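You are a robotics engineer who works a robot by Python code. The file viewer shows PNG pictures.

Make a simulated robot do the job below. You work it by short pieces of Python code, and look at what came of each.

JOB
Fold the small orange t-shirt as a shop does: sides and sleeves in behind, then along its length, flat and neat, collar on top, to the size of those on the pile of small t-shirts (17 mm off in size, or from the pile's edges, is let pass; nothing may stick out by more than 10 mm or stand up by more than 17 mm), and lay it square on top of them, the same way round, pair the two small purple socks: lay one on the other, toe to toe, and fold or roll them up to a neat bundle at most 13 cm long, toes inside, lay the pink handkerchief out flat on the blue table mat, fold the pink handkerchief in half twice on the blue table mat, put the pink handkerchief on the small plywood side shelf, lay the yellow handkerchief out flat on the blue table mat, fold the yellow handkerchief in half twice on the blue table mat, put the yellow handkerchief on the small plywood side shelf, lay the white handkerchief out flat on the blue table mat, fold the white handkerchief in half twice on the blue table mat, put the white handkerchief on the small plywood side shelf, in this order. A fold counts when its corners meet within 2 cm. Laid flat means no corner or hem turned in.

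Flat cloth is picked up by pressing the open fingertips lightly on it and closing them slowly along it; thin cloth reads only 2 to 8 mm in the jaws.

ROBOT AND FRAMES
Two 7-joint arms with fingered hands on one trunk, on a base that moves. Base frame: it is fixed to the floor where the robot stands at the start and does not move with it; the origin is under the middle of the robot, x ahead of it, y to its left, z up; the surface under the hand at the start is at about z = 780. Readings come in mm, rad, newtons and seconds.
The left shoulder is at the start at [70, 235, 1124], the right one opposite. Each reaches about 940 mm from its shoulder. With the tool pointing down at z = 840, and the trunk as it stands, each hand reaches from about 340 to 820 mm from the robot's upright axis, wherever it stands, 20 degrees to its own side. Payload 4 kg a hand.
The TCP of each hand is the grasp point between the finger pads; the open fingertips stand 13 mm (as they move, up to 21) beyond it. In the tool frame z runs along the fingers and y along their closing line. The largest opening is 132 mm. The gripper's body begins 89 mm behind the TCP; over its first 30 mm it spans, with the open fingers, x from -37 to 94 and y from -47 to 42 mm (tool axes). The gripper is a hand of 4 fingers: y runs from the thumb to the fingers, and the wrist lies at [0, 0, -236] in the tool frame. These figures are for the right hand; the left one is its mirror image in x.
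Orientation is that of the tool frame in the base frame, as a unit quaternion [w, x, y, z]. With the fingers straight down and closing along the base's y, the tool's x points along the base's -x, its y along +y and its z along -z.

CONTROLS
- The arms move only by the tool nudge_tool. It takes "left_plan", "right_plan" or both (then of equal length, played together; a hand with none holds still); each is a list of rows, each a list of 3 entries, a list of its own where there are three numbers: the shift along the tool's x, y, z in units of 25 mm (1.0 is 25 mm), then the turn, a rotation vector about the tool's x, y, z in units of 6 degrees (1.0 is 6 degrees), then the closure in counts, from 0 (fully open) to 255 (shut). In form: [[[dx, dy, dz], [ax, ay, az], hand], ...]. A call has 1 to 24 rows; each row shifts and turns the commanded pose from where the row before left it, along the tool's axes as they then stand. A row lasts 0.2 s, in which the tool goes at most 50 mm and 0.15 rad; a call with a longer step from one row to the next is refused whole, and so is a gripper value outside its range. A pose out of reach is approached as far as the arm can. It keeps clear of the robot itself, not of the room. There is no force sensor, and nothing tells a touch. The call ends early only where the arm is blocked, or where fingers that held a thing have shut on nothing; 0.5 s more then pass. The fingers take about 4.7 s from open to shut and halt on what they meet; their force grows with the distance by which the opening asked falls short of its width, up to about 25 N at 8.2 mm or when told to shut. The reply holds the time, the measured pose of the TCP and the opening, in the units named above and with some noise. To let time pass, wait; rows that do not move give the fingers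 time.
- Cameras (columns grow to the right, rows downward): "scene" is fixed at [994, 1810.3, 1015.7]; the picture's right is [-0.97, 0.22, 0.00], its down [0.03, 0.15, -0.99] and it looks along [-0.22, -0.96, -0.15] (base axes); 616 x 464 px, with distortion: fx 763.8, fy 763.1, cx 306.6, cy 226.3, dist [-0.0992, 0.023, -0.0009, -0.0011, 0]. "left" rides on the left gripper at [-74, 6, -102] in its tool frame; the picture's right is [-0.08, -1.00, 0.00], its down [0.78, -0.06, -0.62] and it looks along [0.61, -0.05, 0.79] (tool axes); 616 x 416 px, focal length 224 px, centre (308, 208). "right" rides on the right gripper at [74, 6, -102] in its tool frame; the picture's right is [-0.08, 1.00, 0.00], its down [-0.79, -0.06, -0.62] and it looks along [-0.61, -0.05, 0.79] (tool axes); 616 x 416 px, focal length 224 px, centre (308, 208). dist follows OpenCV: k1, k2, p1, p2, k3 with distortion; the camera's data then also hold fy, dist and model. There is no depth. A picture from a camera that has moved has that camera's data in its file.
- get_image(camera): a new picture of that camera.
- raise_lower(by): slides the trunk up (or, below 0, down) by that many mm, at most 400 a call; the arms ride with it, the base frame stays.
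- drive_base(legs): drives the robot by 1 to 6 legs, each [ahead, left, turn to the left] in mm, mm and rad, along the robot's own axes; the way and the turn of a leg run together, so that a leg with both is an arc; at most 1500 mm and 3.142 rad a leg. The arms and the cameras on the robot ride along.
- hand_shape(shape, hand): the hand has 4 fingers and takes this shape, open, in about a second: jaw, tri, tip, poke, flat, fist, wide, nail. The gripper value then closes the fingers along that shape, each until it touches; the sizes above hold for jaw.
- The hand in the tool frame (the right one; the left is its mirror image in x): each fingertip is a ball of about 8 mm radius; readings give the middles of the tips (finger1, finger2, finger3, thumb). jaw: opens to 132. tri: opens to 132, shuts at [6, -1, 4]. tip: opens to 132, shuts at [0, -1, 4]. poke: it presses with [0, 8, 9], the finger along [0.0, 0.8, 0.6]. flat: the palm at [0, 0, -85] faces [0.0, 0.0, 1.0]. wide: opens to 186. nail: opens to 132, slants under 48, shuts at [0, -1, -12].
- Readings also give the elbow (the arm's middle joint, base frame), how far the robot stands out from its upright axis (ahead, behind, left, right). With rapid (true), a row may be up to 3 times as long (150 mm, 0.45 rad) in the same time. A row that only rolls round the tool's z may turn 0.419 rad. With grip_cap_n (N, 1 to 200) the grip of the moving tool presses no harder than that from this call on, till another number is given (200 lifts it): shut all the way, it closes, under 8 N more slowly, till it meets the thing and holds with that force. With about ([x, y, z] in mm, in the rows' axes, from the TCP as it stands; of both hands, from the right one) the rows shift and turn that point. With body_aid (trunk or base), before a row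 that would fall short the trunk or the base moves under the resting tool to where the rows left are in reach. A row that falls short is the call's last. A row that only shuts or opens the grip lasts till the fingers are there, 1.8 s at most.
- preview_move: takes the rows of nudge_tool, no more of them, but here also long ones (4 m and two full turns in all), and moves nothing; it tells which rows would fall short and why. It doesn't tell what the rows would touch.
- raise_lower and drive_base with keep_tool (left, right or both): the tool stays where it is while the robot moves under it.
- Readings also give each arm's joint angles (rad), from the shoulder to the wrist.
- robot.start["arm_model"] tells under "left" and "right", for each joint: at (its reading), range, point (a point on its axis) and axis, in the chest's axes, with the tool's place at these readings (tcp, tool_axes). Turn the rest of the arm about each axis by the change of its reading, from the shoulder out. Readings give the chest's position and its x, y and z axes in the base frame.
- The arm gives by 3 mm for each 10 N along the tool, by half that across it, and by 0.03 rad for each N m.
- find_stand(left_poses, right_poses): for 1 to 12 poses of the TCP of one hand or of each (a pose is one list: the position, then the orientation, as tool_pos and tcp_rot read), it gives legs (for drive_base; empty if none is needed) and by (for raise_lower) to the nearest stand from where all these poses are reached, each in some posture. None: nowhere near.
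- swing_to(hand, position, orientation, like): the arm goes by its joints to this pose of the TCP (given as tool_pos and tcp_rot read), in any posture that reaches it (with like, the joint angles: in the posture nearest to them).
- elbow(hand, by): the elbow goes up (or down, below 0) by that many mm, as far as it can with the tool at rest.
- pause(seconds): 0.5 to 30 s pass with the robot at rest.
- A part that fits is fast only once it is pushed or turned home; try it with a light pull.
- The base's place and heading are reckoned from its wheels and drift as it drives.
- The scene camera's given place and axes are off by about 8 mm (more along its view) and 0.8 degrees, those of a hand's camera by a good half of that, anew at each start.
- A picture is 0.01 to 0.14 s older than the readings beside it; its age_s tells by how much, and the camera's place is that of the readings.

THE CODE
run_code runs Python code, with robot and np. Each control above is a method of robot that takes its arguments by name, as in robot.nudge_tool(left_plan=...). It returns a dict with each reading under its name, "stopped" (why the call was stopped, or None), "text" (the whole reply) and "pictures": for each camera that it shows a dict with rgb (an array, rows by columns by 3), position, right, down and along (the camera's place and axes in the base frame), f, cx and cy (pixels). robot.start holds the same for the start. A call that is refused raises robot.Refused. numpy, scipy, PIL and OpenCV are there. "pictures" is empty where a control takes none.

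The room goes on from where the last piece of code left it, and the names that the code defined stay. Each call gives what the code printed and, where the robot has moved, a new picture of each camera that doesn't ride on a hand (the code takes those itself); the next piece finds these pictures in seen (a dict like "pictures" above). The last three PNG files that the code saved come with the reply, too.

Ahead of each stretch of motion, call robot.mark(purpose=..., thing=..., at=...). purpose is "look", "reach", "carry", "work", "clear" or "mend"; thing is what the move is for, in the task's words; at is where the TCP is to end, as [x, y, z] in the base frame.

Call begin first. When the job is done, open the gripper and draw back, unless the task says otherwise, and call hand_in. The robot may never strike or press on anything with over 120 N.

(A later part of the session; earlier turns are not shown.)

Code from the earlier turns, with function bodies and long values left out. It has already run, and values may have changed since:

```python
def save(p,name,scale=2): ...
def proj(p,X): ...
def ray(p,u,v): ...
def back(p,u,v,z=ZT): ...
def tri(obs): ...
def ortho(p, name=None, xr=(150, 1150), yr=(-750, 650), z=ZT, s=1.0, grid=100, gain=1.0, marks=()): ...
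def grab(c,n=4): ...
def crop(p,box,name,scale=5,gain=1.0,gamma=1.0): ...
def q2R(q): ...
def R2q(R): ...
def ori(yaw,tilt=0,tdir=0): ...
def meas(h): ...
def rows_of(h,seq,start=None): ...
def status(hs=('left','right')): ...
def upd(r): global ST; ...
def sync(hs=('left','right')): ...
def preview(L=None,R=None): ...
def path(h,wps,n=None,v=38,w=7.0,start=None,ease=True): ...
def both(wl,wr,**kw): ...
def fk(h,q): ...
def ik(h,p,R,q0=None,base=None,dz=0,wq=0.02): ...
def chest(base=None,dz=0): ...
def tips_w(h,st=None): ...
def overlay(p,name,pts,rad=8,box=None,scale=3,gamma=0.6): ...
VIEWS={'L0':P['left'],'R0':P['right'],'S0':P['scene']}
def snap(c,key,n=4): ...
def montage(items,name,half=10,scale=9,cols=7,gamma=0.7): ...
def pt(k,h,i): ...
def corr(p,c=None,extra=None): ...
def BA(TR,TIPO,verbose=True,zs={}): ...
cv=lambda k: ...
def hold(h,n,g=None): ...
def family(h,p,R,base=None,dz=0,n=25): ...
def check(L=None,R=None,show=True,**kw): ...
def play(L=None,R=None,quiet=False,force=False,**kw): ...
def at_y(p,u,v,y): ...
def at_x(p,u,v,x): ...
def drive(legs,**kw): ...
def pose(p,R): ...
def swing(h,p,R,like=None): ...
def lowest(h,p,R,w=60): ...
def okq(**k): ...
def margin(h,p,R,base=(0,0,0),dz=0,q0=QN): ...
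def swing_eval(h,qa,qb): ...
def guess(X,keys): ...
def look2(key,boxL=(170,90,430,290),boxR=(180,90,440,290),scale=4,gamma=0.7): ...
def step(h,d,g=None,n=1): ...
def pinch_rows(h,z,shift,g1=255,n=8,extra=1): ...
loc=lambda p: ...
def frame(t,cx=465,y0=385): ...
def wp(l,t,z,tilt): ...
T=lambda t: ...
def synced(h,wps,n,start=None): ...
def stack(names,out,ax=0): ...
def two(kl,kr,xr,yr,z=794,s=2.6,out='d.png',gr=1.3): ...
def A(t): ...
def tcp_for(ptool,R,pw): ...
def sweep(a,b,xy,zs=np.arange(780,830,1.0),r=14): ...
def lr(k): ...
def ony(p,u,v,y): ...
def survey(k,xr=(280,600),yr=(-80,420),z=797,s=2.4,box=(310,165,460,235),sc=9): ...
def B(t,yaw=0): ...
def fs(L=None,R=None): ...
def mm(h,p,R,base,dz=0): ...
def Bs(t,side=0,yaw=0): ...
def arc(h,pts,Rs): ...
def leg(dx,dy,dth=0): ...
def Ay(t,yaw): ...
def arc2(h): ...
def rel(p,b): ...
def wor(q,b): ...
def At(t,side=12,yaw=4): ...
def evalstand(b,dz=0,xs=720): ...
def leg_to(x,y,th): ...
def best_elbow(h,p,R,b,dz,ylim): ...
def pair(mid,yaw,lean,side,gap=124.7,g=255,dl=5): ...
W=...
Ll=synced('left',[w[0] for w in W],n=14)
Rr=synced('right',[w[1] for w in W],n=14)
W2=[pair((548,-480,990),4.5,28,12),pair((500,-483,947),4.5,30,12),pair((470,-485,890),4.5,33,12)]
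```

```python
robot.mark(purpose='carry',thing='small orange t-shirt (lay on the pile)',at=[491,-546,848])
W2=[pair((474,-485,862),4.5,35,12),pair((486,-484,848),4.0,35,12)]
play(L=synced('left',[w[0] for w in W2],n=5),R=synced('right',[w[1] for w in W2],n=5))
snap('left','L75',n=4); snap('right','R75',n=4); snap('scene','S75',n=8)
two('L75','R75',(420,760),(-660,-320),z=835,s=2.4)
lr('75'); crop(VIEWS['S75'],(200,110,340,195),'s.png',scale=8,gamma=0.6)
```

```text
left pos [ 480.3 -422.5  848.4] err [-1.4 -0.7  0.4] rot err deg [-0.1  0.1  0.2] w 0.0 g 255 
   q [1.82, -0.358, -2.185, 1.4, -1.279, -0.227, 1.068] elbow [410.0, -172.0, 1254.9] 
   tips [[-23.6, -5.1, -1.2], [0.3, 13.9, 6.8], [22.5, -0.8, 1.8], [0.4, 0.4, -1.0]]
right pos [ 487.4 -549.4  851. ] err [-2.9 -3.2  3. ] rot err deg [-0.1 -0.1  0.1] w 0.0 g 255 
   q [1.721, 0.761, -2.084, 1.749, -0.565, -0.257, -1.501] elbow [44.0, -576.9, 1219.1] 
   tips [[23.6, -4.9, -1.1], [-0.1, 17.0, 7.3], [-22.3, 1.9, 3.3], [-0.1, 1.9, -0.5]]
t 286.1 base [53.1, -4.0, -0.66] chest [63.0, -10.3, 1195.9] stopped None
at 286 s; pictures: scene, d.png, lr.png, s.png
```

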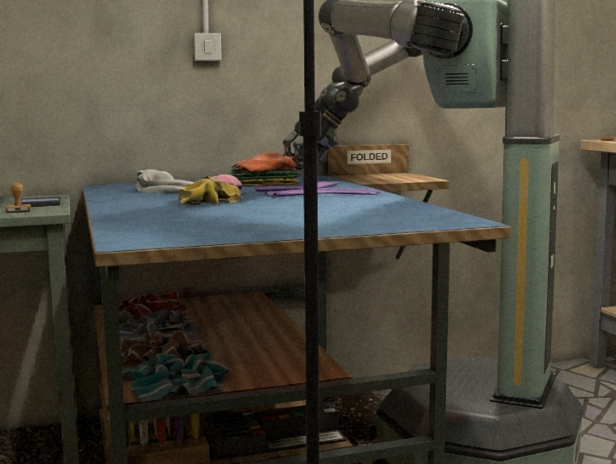

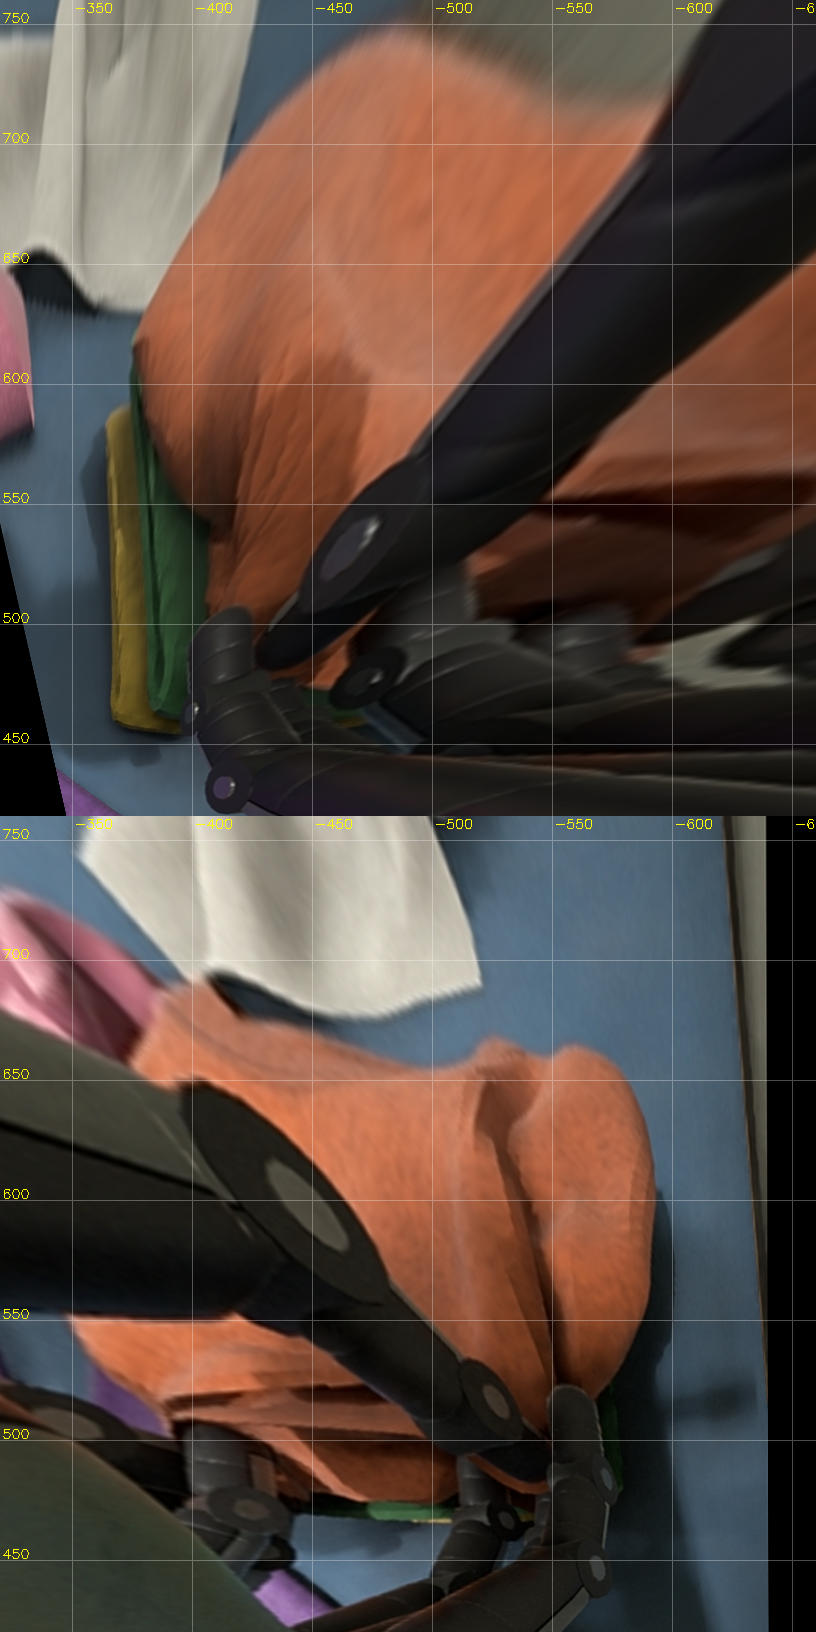

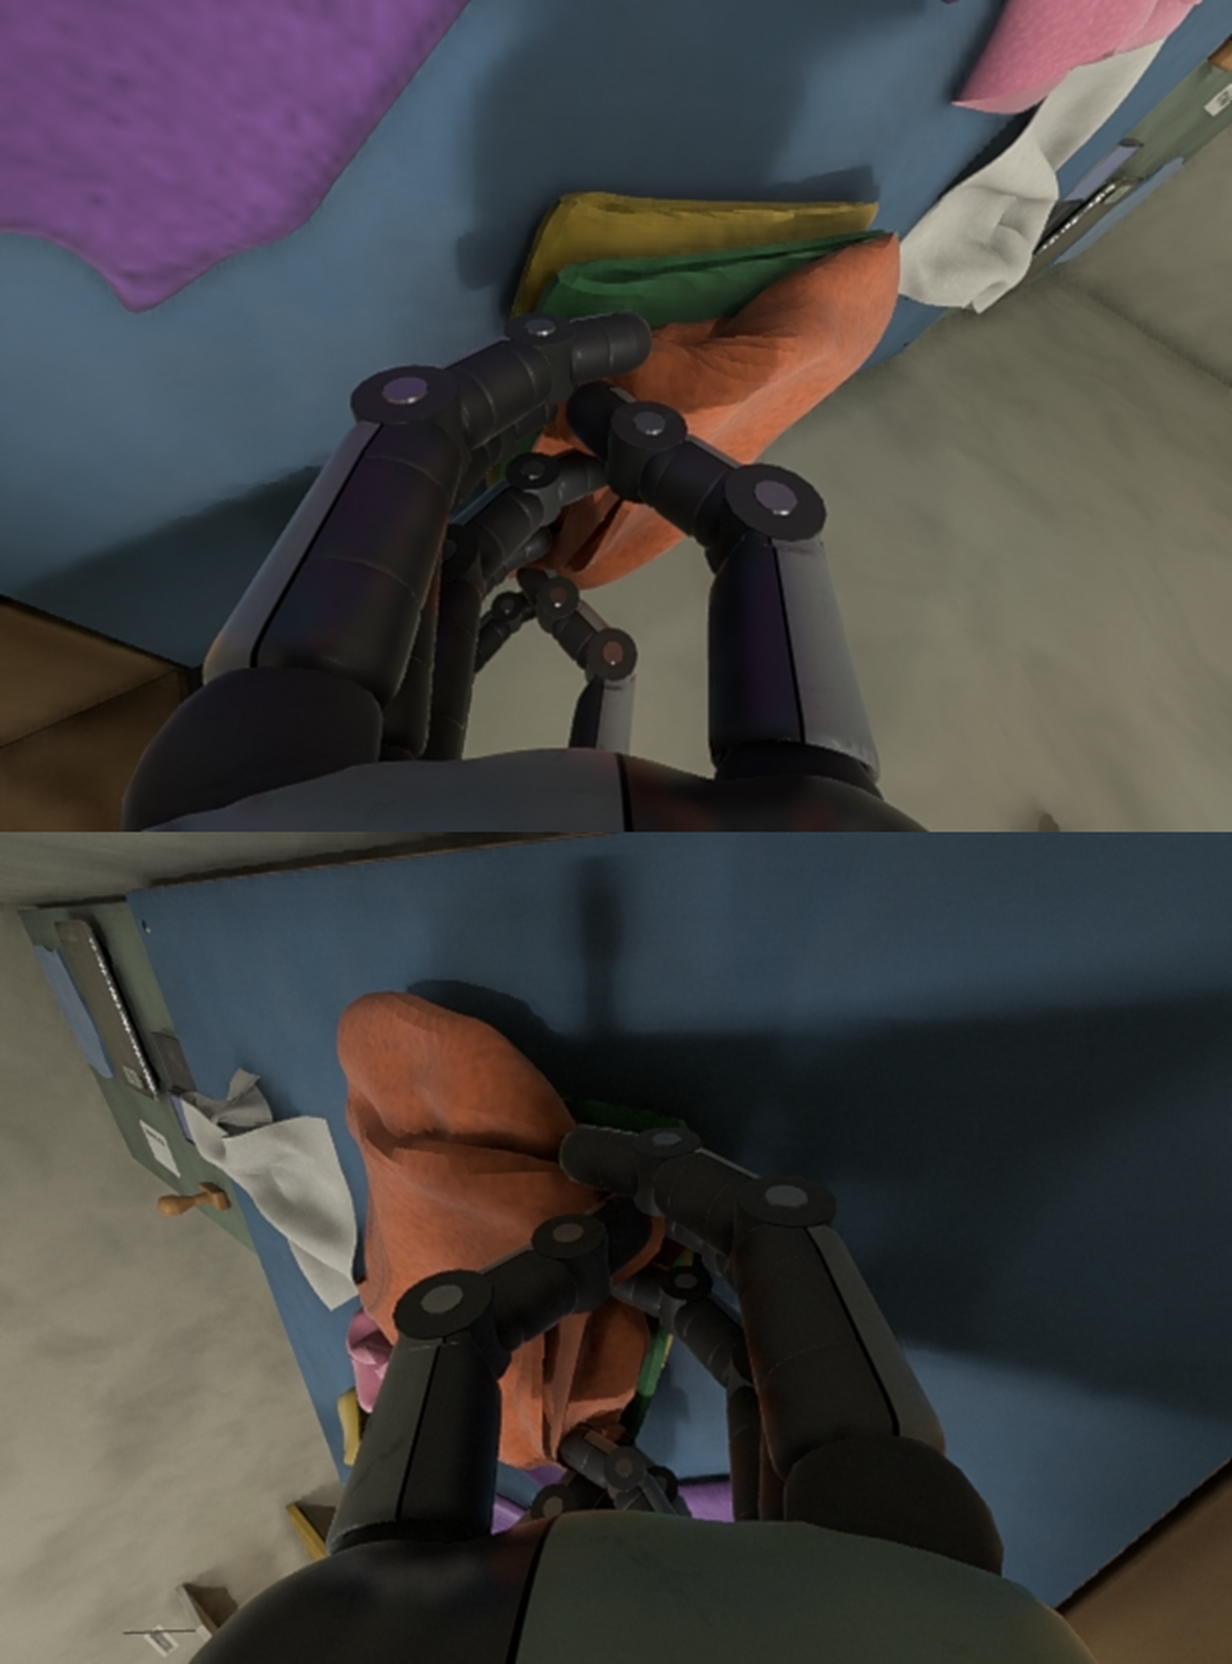

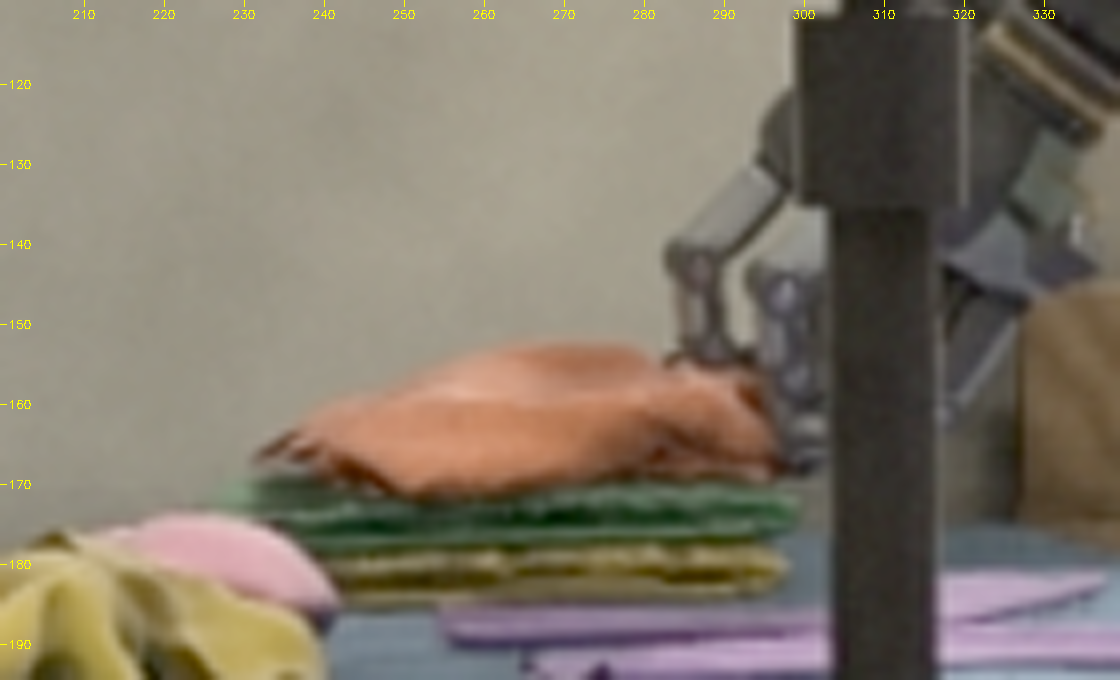

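```python
S=cv('S75')
for uv in [(193,33),(221,33),(193,61),(221,61)]: print('switch',ony(S,*uv,-640))
for lean,xs in ((40,745),(45,755),(45,765),(50,770)):
    W=[pair((470,-485,885),4.5,33,12),pair((500,-483,950),4.5,32,12),pair((565,-478,1015),4.5,34,12),pair((650,-471,1062),4.5,38,12),pair((xs-20,-464,1068),4.5,lean,12),pair((xs,-462,1050),4.5,lean,12),pair((xs-3,-462,1018),4.5,lean,12)]
    Ll=synced('left',[w[0] for w in W],n=22); Rr=synced('right',[w[1] for w in W],n=22)
    print(lean,xs,check(L=Ll,R=Rr,show=False),'cam',Rr[-4][0]+Rr[-4][1].apply([98,6,-102]))
```

```text
switch [ 754.4 -640.  1249.2]
switch [ 666.1 -640.  1249.7]
switch [ 756.9 -640.  1162.4]
switch [ 668.3 -640.  1162.1]
40 745 True cam [ 689.3 -611.9 1134.4]
45 755 True cam [ 692.9 -614.  1128.1]
45 765 True cam [ 702.6 -614.  1128.1]
50 770 True cam [ 702.  -616.  1121.3]
at 286 s; pictures: scene
```

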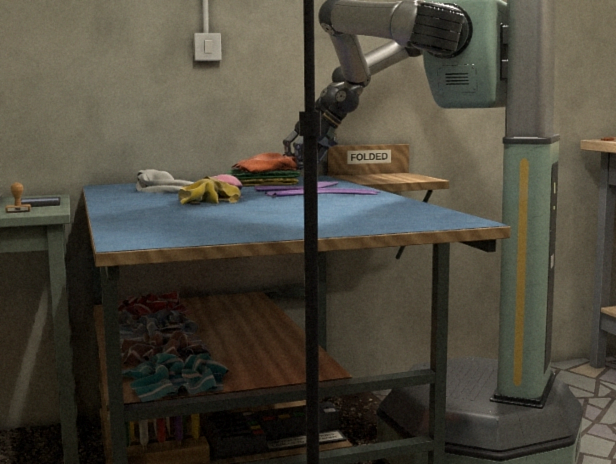

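```python
robot.mark(purpose='mend',thing='small orange t-shirt (land it again further on)',at=[745,-508,1058])
W=[pair((470,-485,885),4.5,33,12),pair((500,-483,950),4.5,32,12),pair((565,-476,1015),4.5,34,14),pair((640,-462,1060),4.5,38,17),pair((710,-448,1066),4.5,43,18),pair((742,-448,1054),4.5,45,18)]
Ll=synced('left',[w[0] for w in W],n=20); Rr=synced('right',[w[1] for w in W],n=20)
print(np.array([r[0]+r[1].apply([98,6,-102]) for r in Rr[-9:]]))
play(L=Ll,R=Rr)
snap('left','L76',n=4); snap('right','R76',n=4); snap('scene','S76',n=8)
two('L76','R76',(520,900),(-660,-300),z=825,s=2.2)
lr('76'); crop(VIEWS['S76'],(160,70,310,195),'s.png',scale=8,gamma=0.6)
```

```text
[[ 566.  -608.1 1153.2]
 [ 588.9 -602.  1162.8]
 [ 611.9 -596.9 1166.5]
 [ 633.  -592.4 1166.2]
 [ 650.2 -589.4 1163.2]
 [ 663.1 -588.5 1159.3]
 [ 672.  -589.1 1154.5]
 [ 676.9 -590.  1150.8]
 [ 679.2 -590.6 1148.8]]
left pos [ 737.  -387.4 1053.7] err [-0.1 -1.6 -0.3] rot err deg [0.  0.1 0.1] w 0.0 g 255 
   q [2.11, 0.051, -2.22, 1.339, -1.169, -0.208, 0.621] elbow [492.9, -60.1, 1356.1] 
   tips [[-23.6, -5.1, -1.2], [0.3, 13.9, 6.8], [22.5, -0.8, 1.8], [0.4, 0.4, -1.0]]
right pos [ 747.1 -512.5 1055.2] err [ 0.2 -2.3  1.2] rot err deg [-0.1 -0.1  0.1] w 0.0 g 255 
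   q [1.861, 0.131, -1.953, 0.949, -0.668, 0.068, -1.478] elbow [222.0, -458.1, 1282.0] 
   tips [[23.0, -7.9, -0.6], [-0.1, 17.0, 7.3], [-23.0, 0.0, 2.1], [0.5, 3.5, -0.6]]
t 290.6 base [53.3, -3.9, -0.659] chest [66.8, -9.9, 1195.6] stopped None
at 292 s; pictures: scene, d.png, lr.png, s.png
```

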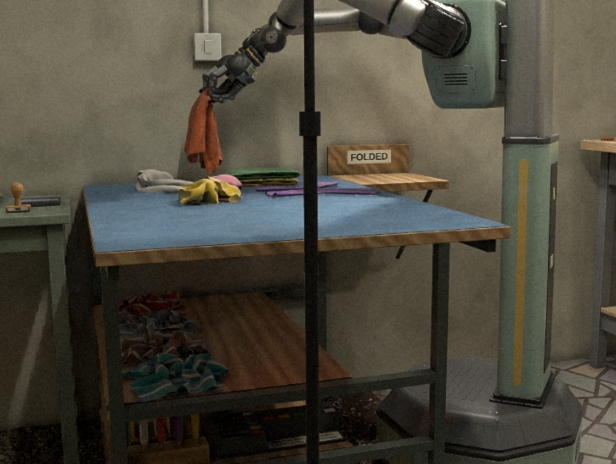

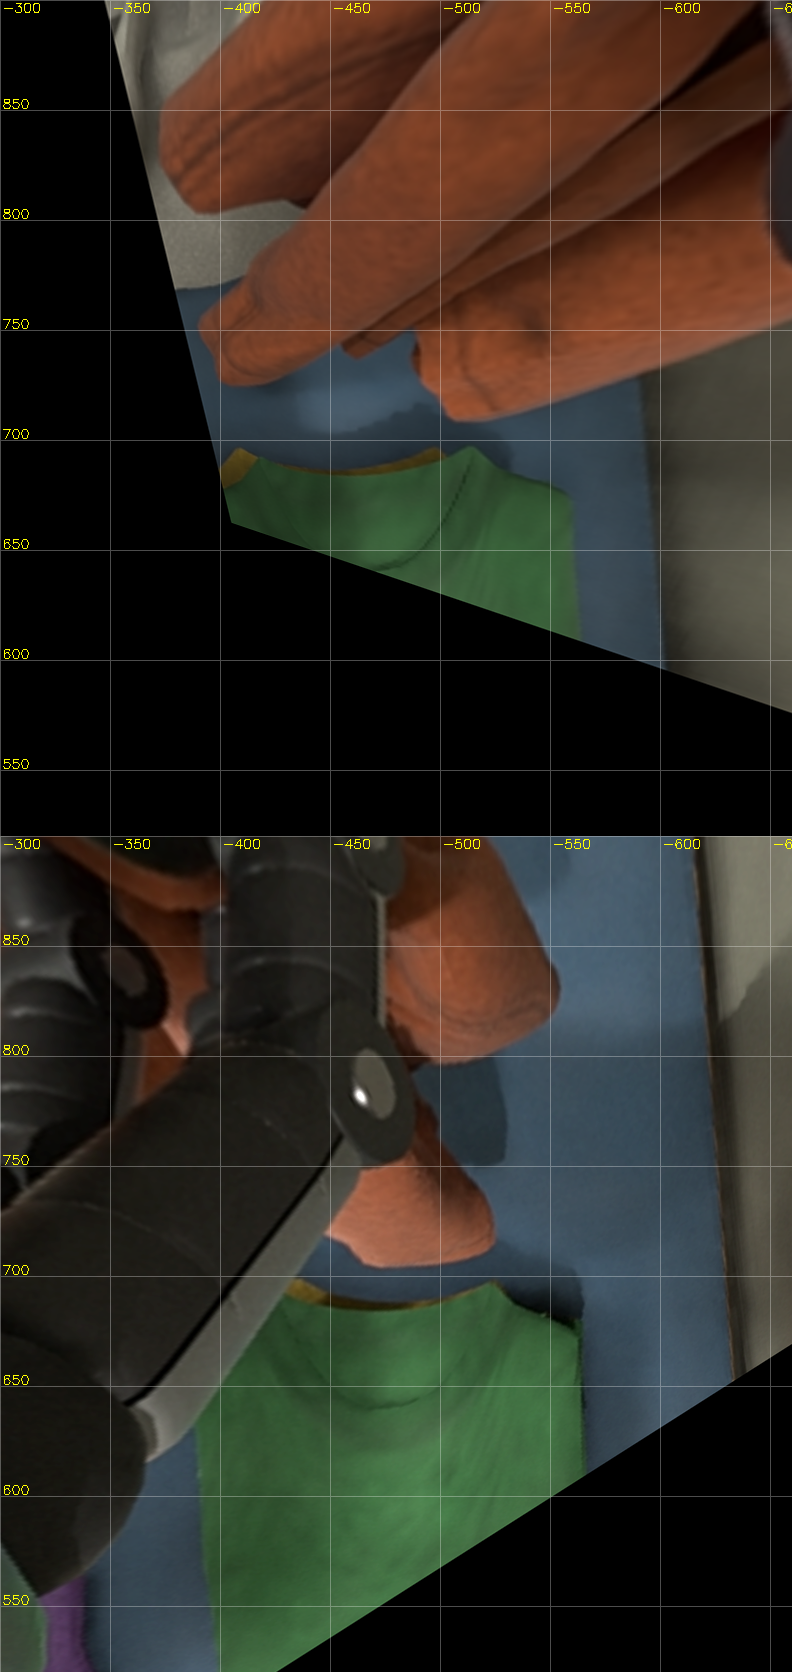

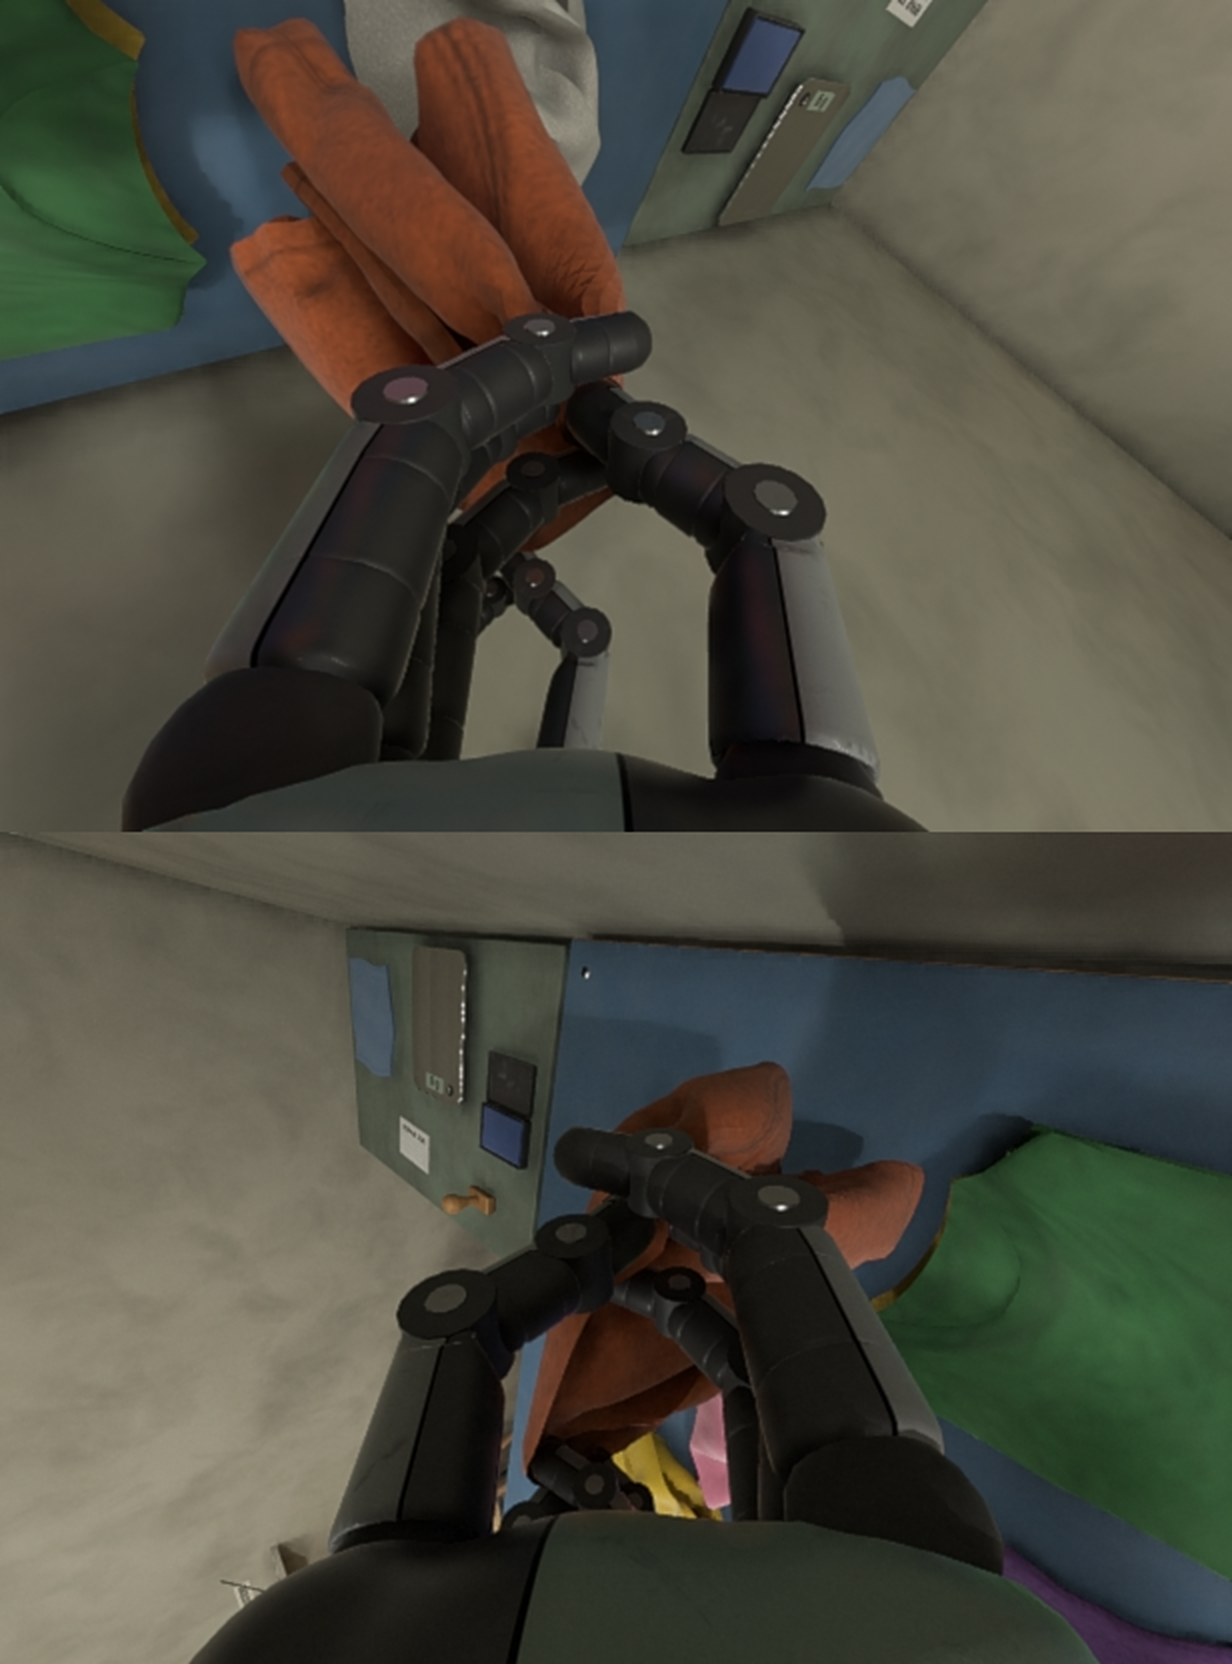

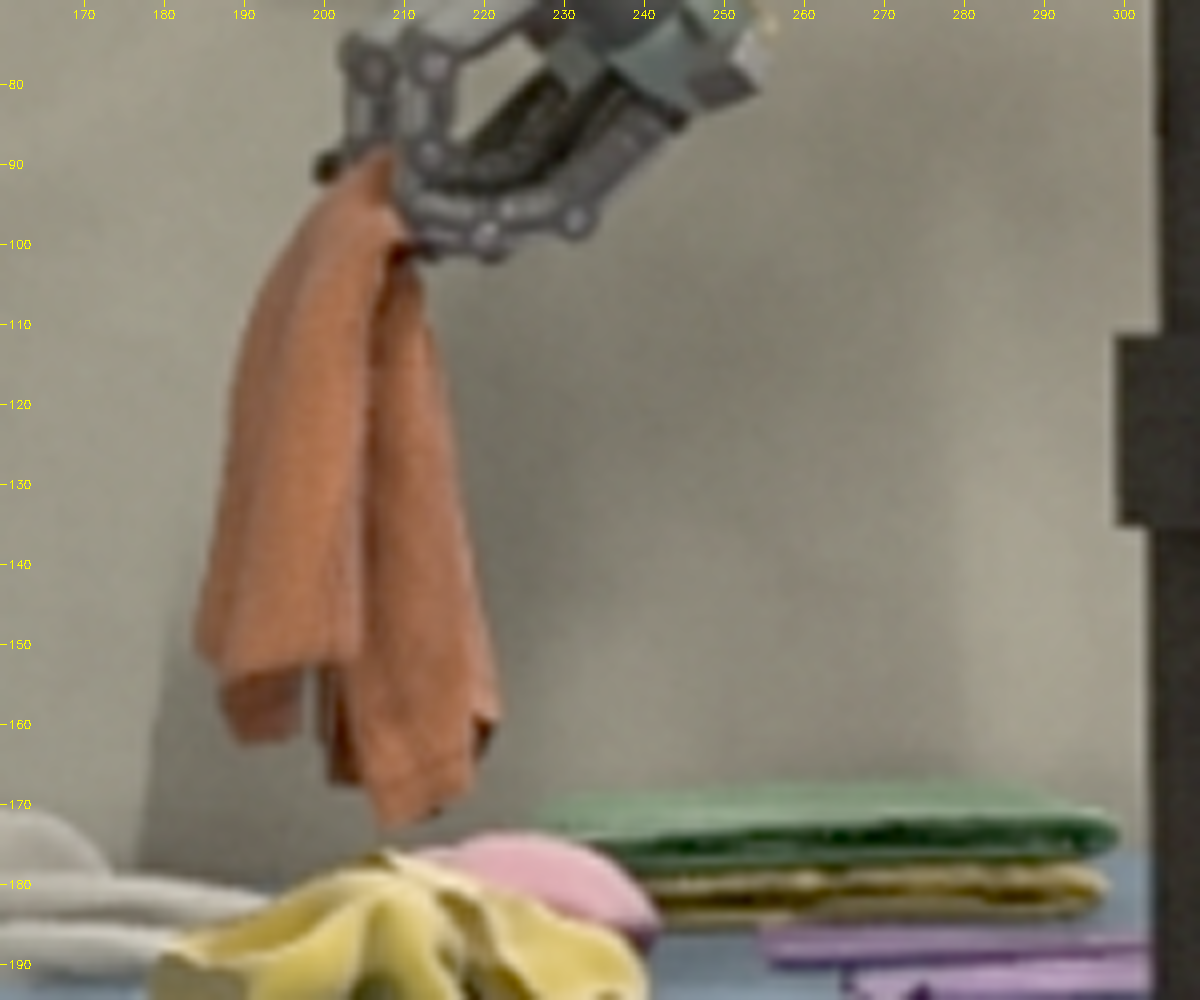

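```python
robot.mark(purpose='mend',thing='small orange t-shirt (lay on the pile)',at=[482,-547,852])
W=[pair((732,-457,1025),6,45,16),pair((705,-463,1012),6,43,14),pair((655,-467,1009),6,40,12),pair((600,-472,992),6,37,12),pair((542,-478,952),6,35,12),pair((498,-482,902),6,35,12),pair((477,-485,866),6,36,12)]
Ll=synced('left',[w[0] for w in W],n=20); Rr=synced('right',[w[1] for w in W],n=20)
print(np.array([r[0]+r[1].apply([98,6,-102]) for r in Rr[:9]]))
play(L=Ll,R=Rr)
snap('left','L77',n=4); snap('right','R77',n=4); snap('scene','S77',n=8)
two('L77','R77',(420,760),(-660,-320),z=835,s=2.4)
lr('77'); crop(VIEWS['S77'],(200,110,340,195),'s.png',scale=8,gamma=0.6)
```

```text
[[ 678.7 -593.3 1142.3]
 [ 677.2 -598.6 1129.7]
 [ 674.1 -603.7 1118.7]
 [ 668.3 -607.4 1111.1]
 [ 659.2 -610.4 1106.3]
 [ 646.3 -613.  1103.9]
 [ 630.1 -615.3 1103.4]
 [ 611.8 -617.4 1102.8]
 [ 592.8 -619.  1101. ]]
left pos [ 470.2 -423.9  865.7] err [-0.3 -0.9 -0.3] rot err deg [0.1 0.  0. ] w 0.0 g 255 
   q [1.824, -0.386, -2.131, 1.37, -1.368, -0.216, 1.094] elbow [401.0, -176.0, 1256.0] 
   tips [[-23.6, -5.1, -1.2], [0.3, 13.9, 6.8], [23.7, -1.5, 0.8], [0.4, 0.4, -1.0]]
right pos [ 483.1 -549.2  865.3] err [-0.4 -2.2 -0.7] rot err deg [-0.1  0.  -0. ] w 0.0 g 255 
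   q [1.745, 0.803, -2.08, 1.782, -0.559, -0.234, -1.543] elbow [30.0, -580.1, 1225.1] 
   tips [[23.0, -7.9, -0.6], [-0.1, 17.0, 7.3], [-23.0, 0.0, 2.1], [0.5, 3.5, -0.6]]
t 296.2 base [53.3, -3.9, -0.659] chest [64.5, -11.0, 1197.0] stopped None
at 296 s; pictures: scene, d.png, lr.png, s.png
```

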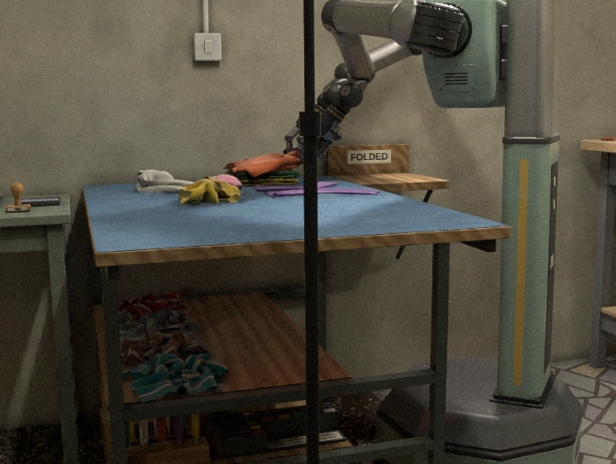

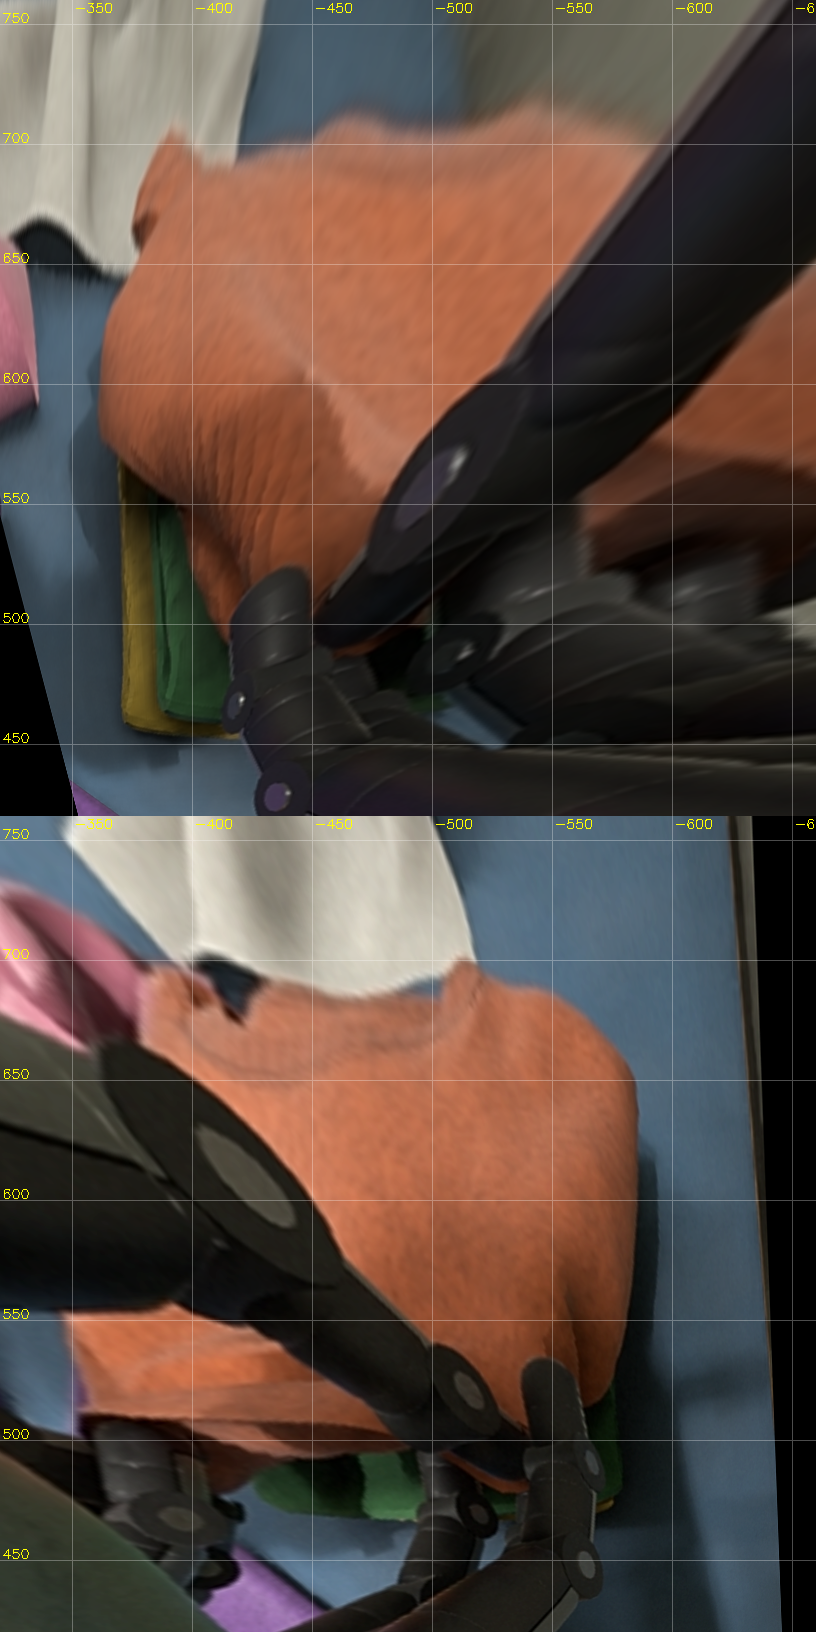

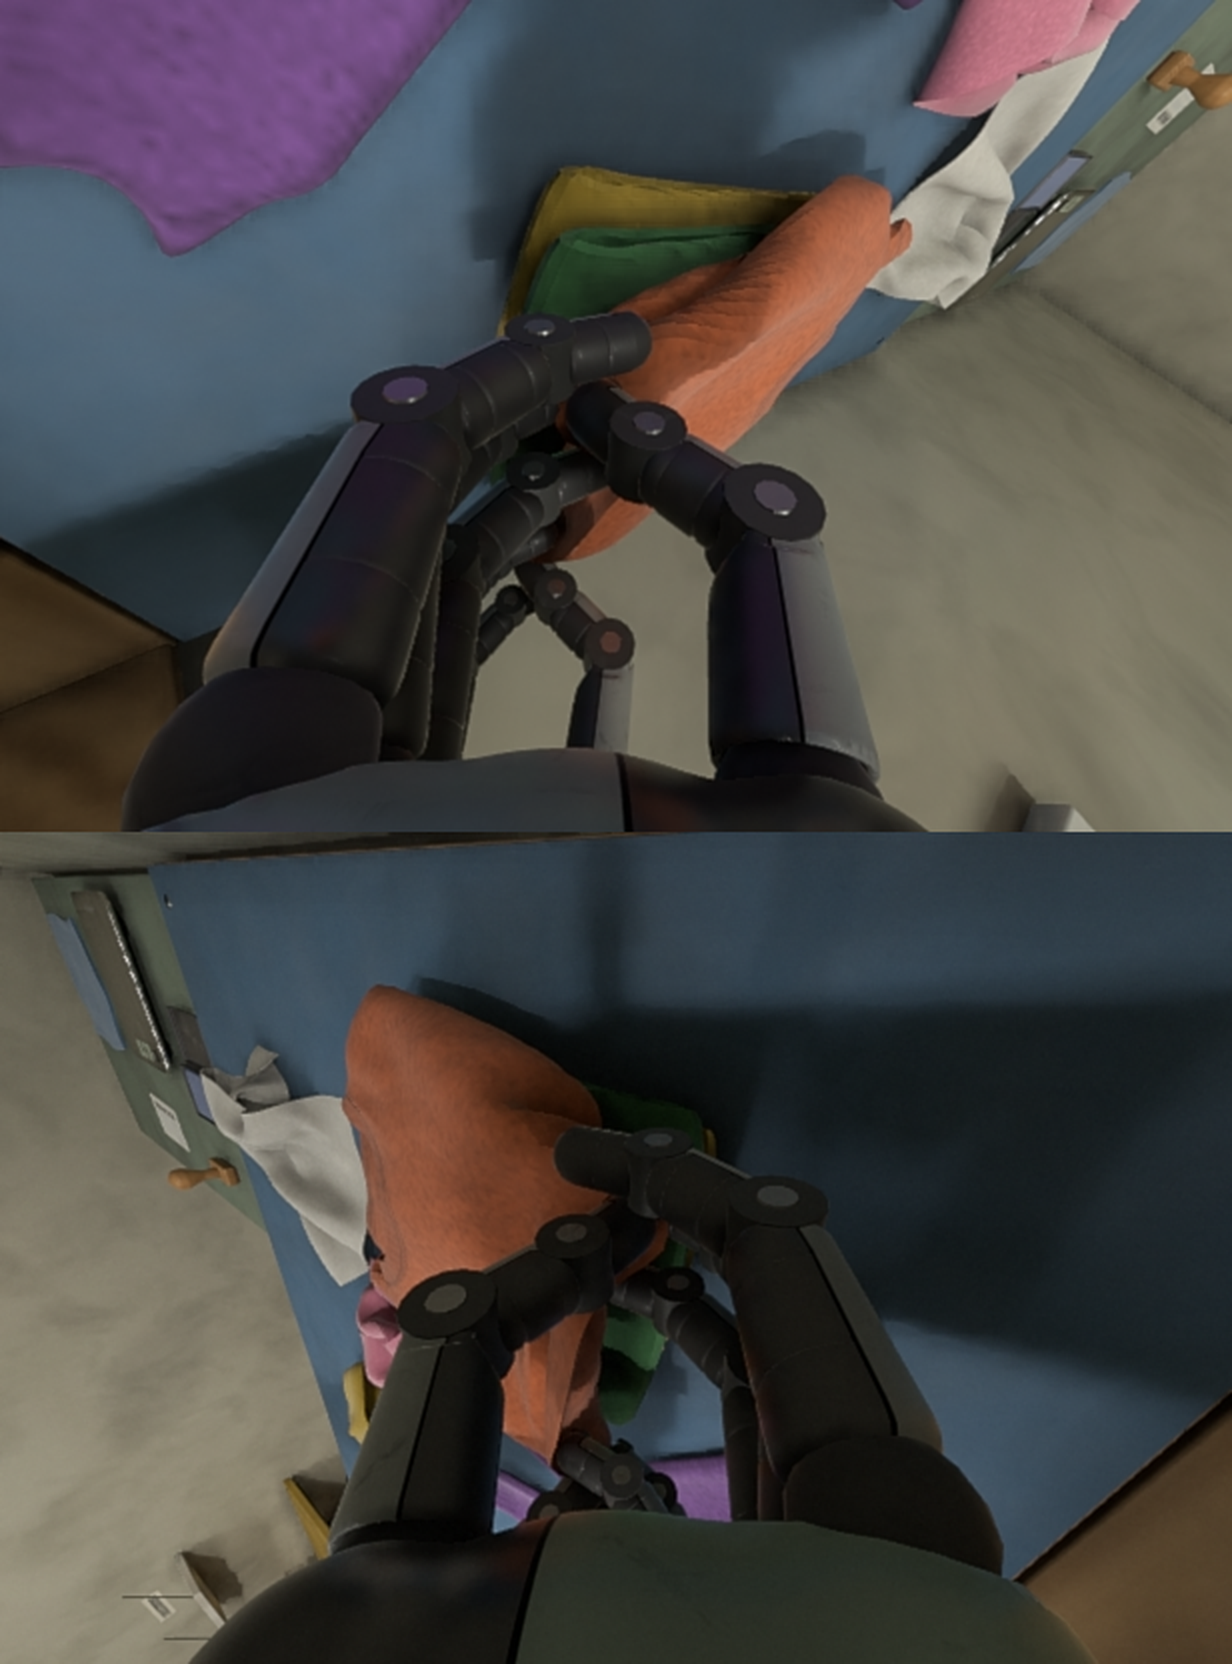

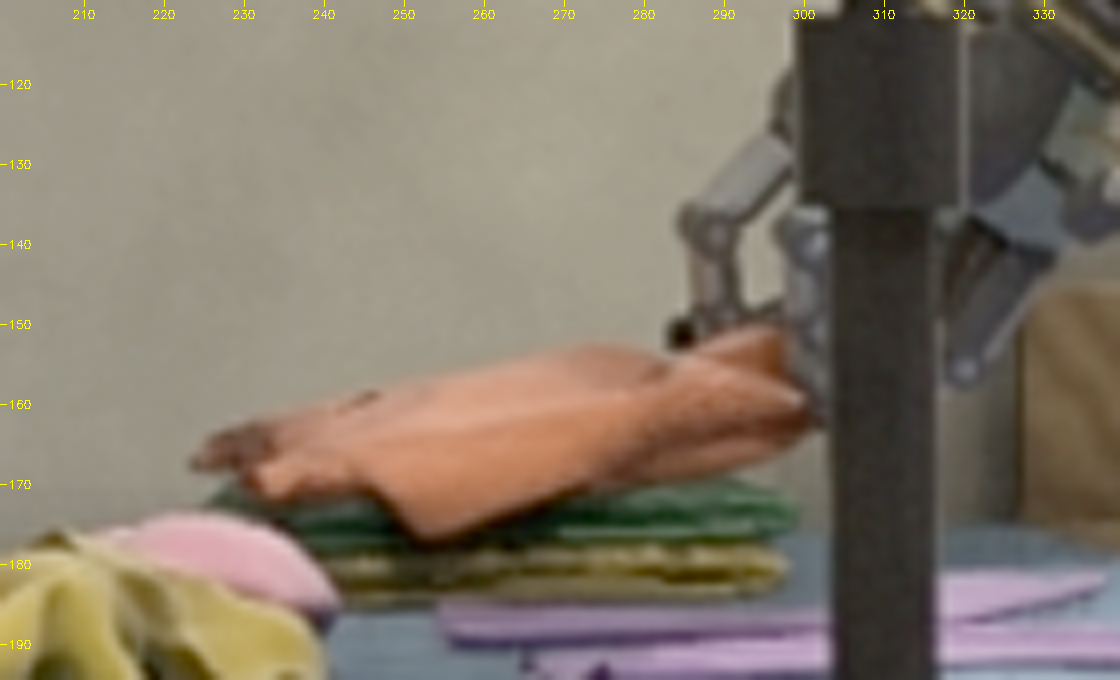

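```python
robot.mark(purpose='clear',thing='small orange t-shirt',at=[520,-500,990])
a=pair((477,-485,855),5.5,36,12); b=pair((471,-485,857),5.5,36,12,g=170); c=pair((474,-483,905),5.5,30,12,g=170)
l1=path('left',[a[0]],n=2); r1=path('right',[a[1]],n=2)
l2=path('left',[b[0]],n=7,start=l1[-1],ease=False); r2=path('right',[b[1]],n=7,start=r1[-1],ease=False)
l3=path('left',[c[0],((540,-350,950),ori(150,10,0),170),((590,-330,960),ori(100,0,0),170)],n=15,start=l2[-1])
r3=path('right',[c[1],((520,-535,965),ori(155,18,-20),170),((545,-510,1000),ori(100,8,-30),170)],n=15,start=r2[-1])
print(check(L=l1+l2+l3,R=r1+r2+r3,show=False))
play(L=l1+l2+l3[:4],R=r1+r2+r3[:4])
play(L=l3[4:],R=r3[4:])
snap('left','L78',n=6); snap('right','R78',n=6); snap('scene','S78',n=8)
two('L78','R78',(430,750),(-650,-320),z=845,s=2.6)
lr('78'); crop(VIEWS['S78'],(200,130,340,195),'s.png',scale=8,gamma=0.6)
```

```text
True
left pos [ 491.3 -398.1  931.5] err [ 1.  -0.6 -0.6] rot err deg [-0.1 -0.1 -0.2] w 44.4 g 170 
   q [1.993, -0.094, -2.007, 1.559, -1.25, 0.017, 0.628] elbow [468.0, -109.0, 1322.1] 
   tips [[-22.6, 29.5, 4.3], [-0.4, 30.0, 5.3], [22.7, 30.0, 5.3], [0.0, -31.8, 4.2]]
right pos [ 497.1 -542.3  940.3] err [-0.1 -1.5 -1.2] rot err deg [-0.2 -0.2 -0. ] w 43.4 g 170 
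   q [1.909, 0.616, -1.983, 1.663, -0.976, -0.044, -1.066] elbow [84.0, -555.0, 1280.9] 
   tips [[22.8, 30.6, 5.3], [0.1, 30.5, 4.6], [-22.6, 29.3, 4.7], [0.3, -32.2, 3.7]]
t 300.9 base [53.3, -3.9, -0.659] chest [65.1, -10.7, 1195.7] stopped None
left pos [ 590.  -332.   959.3] err [ 0.  -2.  -0.7] rot err deg [ 0.  -0.2 -0. ] w 44.4 g 170 
   q [2.08, 0.099, -2.239, 1.325, -1.098, 0.621, -1.103] elbow [506.9, -50.0, 1347.0] 
   tips [[-22.6, 29.5, 4.3], [-0.4, 30.0, 5.3], [22.7, 30.0, 5.3], [0.0, -31.8, 4.2]]
right pos [ 544.2 -511.2  998.7] err [-0.8 -1.2 -1.3] rot err deg [ 0.1 -0.1  0.1] w 43.4 g 170 
   q [1.979, 0.162, -2.039, 1.054, -1.304, 0.45, 0.063] elbow [205.0, -459.1, 1319.1] 
   tips [[22.8, 30.6, 5.3], [0.1, 30.5, 4.6], [-22.6, 29.3, 4.7], [0.3, -32.2, 3.7]]
t 304.2 base [53.3, -3.9, -0.659] chest [66.4, -10.3, 1196.4] stopped None
at 304 s; pictures: scene, d.png, lr.png, s.png
```

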